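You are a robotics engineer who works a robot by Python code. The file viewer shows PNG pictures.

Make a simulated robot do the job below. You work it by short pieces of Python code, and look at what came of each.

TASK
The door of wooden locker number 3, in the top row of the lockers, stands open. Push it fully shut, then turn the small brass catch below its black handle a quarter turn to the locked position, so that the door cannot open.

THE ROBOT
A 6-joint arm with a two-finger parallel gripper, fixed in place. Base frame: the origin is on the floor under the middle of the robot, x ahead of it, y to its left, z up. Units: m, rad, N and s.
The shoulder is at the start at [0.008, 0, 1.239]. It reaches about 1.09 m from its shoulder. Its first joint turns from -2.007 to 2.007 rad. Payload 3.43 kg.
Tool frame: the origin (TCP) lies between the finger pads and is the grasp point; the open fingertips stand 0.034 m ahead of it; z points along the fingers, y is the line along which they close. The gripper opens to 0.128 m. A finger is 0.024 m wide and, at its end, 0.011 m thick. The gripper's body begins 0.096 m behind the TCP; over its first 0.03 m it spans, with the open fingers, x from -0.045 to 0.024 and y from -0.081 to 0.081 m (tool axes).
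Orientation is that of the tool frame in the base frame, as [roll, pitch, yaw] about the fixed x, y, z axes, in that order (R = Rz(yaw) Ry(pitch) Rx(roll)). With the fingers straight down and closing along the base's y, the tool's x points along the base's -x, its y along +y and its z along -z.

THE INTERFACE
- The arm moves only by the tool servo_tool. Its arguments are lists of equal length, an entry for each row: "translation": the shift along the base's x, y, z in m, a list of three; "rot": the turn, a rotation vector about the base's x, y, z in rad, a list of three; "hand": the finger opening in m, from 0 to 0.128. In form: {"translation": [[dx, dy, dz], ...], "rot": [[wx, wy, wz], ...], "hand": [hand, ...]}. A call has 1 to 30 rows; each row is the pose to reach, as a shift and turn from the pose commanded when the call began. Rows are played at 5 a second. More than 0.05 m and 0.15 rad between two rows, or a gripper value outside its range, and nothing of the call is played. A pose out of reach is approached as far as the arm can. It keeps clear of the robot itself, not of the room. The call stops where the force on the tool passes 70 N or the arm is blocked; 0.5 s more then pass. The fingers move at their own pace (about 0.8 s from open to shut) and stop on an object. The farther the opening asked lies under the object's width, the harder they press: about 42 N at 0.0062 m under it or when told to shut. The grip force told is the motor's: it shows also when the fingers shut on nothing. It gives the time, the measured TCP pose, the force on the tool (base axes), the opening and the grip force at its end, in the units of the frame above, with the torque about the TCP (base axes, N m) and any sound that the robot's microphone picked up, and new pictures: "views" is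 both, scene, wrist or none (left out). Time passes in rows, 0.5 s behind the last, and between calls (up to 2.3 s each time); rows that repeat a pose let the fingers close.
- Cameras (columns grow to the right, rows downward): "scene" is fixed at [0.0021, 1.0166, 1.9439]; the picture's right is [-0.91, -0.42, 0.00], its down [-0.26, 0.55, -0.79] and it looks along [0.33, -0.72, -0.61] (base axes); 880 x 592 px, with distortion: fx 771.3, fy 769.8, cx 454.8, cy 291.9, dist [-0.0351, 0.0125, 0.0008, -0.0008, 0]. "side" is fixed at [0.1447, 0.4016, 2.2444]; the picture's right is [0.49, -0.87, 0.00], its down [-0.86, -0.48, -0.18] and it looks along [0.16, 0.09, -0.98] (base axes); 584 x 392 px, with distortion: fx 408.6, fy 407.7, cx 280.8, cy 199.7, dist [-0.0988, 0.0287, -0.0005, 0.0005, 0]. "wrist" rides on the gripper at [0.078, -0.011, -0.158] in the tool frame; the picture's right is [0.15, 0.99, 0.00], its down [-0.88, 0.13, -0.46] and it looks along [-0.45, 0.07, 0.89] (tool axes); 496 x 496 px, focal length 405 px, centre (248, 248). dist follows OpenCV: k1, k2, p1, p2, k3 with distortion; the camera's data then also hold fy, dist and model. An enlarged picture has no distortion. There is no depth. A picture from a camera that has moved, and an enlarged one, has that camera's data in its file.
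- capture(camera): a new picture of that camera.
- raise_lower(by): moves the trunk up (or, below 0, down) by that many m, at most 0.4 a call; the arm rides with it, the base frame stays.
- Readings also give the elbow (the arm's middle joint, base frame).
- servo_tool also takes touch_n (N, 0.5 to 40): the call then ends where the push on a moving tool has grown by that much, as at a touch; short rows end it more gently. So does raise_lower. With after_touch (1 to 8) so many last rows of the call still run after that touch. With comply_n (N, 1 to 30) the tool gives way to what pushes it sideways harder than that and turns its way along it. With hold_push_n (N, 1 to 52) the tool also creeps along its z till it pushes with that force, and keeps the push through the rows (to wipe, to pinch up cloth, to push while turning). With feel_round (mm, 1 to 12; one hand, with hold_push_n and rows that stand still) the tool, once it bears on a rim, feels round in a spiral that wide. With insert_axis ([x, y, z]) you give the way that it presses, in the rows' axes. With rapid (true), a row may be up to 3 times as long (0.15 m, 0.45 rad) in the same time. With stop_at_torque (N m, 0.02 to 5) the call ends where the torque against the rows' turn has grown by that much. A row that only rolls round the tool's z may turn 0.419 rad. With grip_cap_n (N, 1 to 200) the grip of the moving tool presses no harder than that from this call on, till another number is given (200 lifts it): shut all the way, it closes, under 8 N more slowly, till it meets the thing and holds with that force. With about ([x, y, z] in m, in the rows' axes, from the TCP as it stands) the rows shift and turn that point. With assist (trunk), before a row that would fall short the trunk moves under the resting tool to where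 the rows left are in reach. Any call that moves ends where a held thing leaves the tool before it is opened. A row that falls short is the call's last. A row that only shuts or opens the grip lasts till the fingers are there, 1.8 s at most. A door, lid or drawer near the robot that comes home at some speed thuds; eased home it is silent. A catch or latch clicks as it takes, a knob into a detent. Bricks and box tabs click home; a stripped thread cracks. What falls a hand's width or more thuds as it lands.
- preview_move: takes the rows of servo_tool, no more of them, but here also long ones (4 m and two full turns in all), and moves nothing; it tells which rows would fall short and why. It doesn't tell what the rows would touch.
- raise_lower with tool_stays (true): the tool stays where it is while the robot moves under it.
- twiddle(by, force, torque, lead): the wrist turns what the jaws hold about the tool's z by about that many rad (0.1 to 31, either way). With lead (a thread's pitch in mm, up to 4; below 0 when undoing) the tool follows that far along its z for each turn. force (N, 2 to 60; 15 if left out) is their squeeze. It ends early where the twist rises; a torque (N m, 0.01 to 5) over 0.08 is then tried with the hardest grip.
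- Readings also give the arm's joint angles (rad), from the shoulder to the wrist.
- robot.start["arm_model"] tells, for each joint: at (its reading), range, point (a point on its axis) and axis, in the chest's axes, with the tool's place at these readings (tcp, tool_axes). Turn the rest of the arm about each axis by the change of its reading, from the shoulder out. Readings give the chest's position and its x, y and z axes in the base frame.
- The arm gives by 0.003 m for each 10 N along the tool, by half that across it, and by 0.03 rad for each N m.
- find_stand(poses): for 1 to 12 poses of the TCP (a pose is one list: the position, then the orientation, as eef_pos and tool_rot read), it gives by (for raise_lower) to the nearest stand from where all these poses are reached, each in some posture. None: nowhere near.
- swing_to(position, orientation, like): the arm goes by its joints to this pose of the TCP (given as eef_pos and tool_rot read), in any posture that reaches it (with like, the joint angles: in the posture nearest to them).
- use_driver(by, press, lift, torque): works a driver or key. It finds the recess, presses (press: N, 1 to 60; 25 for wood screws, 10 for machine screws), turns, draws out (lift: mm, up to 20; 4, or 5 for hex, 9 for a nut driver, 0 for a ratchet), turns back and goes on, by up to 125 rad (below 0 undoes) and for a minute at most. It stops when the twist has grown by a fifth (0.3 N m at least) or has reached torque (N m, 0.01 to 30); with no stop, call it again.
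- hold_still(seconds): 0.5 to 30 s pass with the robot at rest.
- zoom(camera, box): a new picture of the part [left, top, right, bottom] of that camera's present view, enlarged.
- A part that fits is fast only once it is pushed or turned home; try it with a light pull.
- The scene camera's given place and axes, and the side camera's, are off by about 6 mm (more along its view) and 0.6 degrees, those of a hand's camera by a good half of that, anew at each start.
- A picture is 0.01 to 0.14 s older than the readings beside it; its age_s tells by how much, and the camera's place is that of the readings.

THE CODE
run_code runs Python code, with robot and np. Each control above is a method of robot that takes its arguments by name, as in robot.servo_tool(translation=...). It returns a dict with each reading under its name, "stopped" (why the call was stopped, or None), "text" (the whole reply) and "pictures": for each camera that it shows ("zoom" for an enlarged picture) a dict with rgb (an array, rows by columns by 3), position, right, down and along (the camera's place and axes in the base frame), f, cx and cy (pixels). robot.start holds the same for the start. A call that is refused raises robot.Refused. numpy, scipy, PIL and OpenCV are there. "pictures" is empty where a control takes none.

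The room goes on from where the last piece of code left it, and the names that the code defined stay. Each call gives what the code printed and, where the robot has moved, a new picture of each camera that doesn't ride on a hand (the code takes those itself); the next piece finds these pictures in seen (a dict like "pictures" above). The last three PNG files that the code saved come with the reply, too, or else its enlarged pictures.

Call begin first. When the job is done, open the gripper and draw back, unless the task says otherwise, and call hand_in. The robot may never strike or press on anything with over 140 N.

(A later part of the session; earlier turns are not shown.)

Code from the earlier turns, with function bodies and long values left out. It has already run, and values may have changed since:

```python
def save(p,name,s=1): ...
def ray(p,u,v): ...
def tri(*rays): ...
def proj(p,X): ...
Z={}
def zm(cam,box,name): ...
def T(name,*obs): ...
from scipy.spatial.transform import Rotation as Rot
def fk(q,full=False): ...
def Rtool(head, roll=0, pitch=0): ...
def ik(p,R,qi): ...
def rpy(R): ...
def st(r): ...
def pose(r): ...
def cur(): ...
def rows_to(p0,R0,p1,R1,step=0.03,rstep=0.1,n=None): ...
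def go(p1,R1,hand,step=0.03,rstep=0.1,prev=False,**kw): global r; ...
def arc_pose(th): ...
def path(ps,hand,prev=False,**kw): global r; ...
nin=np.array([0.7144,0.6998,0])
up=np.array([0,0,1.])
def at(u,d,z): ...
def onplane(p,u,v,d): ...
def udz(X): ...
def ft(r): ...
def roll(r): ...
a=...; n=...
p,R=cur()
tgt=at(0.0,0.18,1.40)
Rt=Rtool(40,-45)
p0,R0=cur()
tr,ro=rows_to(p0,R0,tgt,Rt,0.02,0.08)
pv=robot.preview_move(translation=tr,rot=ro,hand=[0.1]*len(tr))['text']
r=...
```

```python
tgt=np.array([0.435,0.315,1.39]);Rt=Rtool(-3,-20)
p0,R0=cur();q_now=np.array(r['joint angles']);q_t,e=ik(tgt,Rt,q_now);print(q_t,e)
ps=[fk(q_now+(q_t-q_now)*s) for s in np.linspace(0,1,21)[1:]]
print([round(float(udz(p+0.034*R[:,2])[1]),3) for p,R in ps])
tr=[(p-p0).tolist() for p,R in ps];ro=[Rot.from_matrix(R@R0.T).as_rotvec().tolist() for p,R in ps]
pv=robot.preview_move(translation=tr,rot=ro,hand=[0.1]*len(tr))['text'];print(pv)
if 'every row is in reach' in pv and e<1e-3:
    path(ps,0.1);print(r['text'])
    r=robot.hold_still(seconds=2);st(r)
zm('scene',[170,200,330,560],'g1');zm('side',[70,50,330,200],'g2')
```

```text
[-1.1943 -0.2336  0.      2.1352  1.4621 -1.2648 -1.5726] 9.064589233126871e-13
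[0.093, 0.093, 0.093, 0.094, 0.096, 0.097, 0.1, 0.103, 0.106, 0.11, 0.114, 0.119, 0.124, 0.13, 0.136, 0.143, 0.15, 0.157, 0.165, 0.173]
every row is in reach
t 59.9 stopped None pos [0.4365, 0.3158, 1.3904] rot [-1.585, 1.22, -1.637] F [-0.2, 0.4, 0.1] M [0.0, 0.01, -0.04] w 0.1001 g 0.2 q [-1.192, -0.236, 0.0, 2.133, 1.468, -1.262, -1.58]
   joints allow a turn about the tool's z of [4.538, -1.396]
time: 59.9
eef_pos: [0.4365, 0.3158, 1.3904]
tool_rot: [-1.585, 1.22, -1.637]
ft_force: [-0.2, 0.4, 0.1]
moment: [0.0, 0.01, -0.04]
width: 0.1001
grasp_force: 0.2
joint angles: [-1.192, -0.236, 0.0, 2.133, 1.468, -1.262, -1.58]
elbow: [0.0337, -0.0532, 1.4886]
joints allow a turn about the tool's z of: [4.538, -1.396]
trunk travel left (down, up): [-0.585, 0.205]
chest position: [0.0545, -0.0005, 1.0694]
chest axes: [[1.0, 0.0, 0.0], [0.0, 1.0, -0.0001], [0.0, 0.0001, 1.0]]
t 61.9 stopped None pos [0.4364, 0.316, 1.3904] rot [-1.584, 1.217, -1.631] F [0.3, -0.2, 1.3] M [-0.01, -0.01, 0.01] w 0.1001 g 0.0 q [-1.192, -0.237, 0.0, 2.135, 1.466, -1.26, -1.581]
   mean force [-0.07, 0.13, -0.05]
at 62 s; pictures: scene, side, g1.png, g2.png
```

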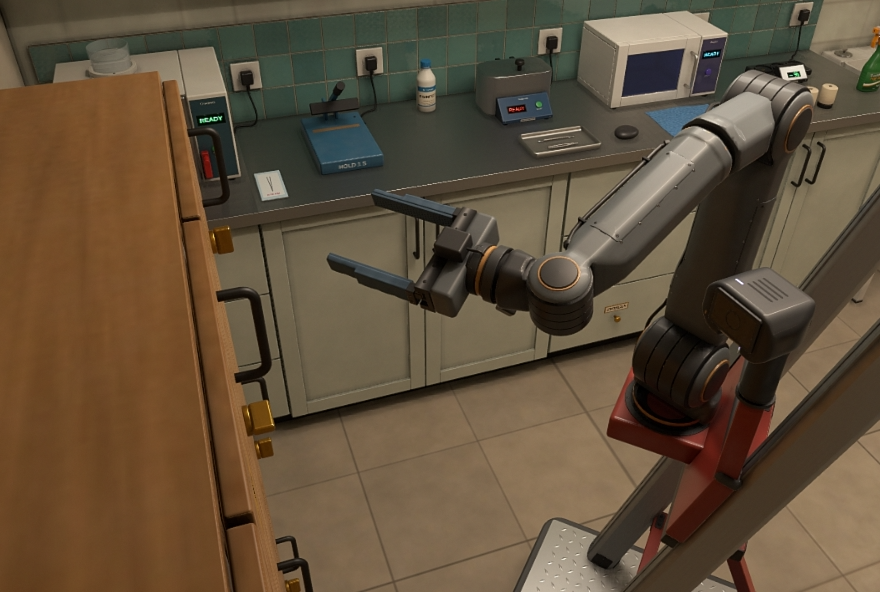

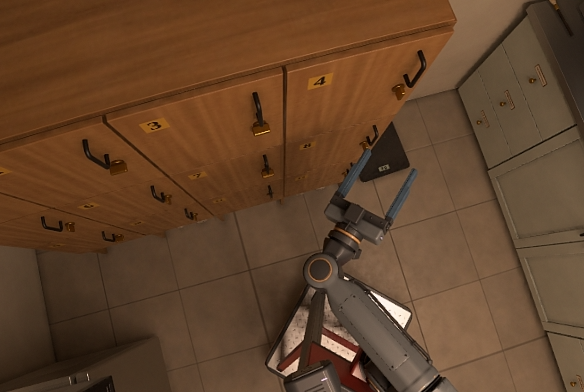

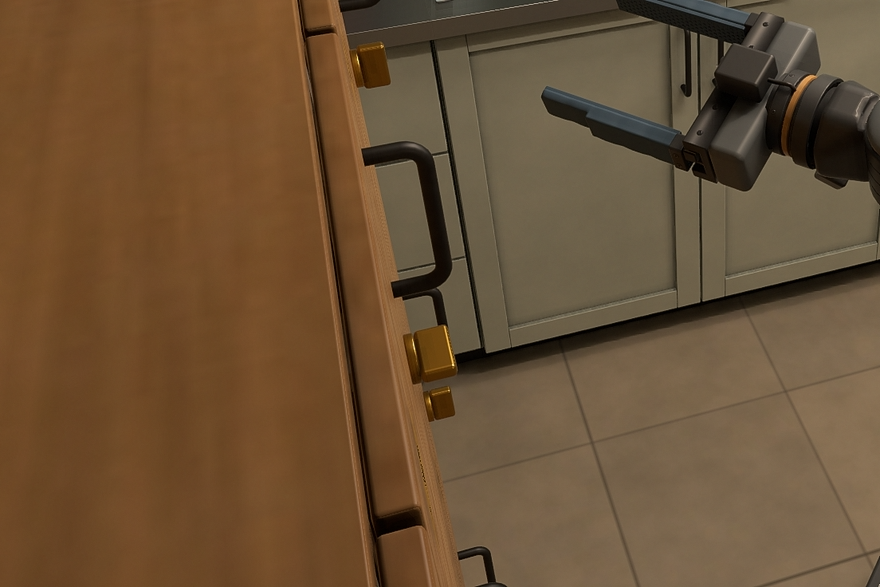

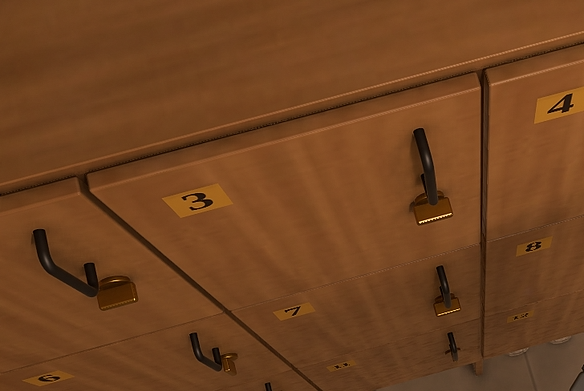

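Request:
hand_in()

```text
Handed in.
```

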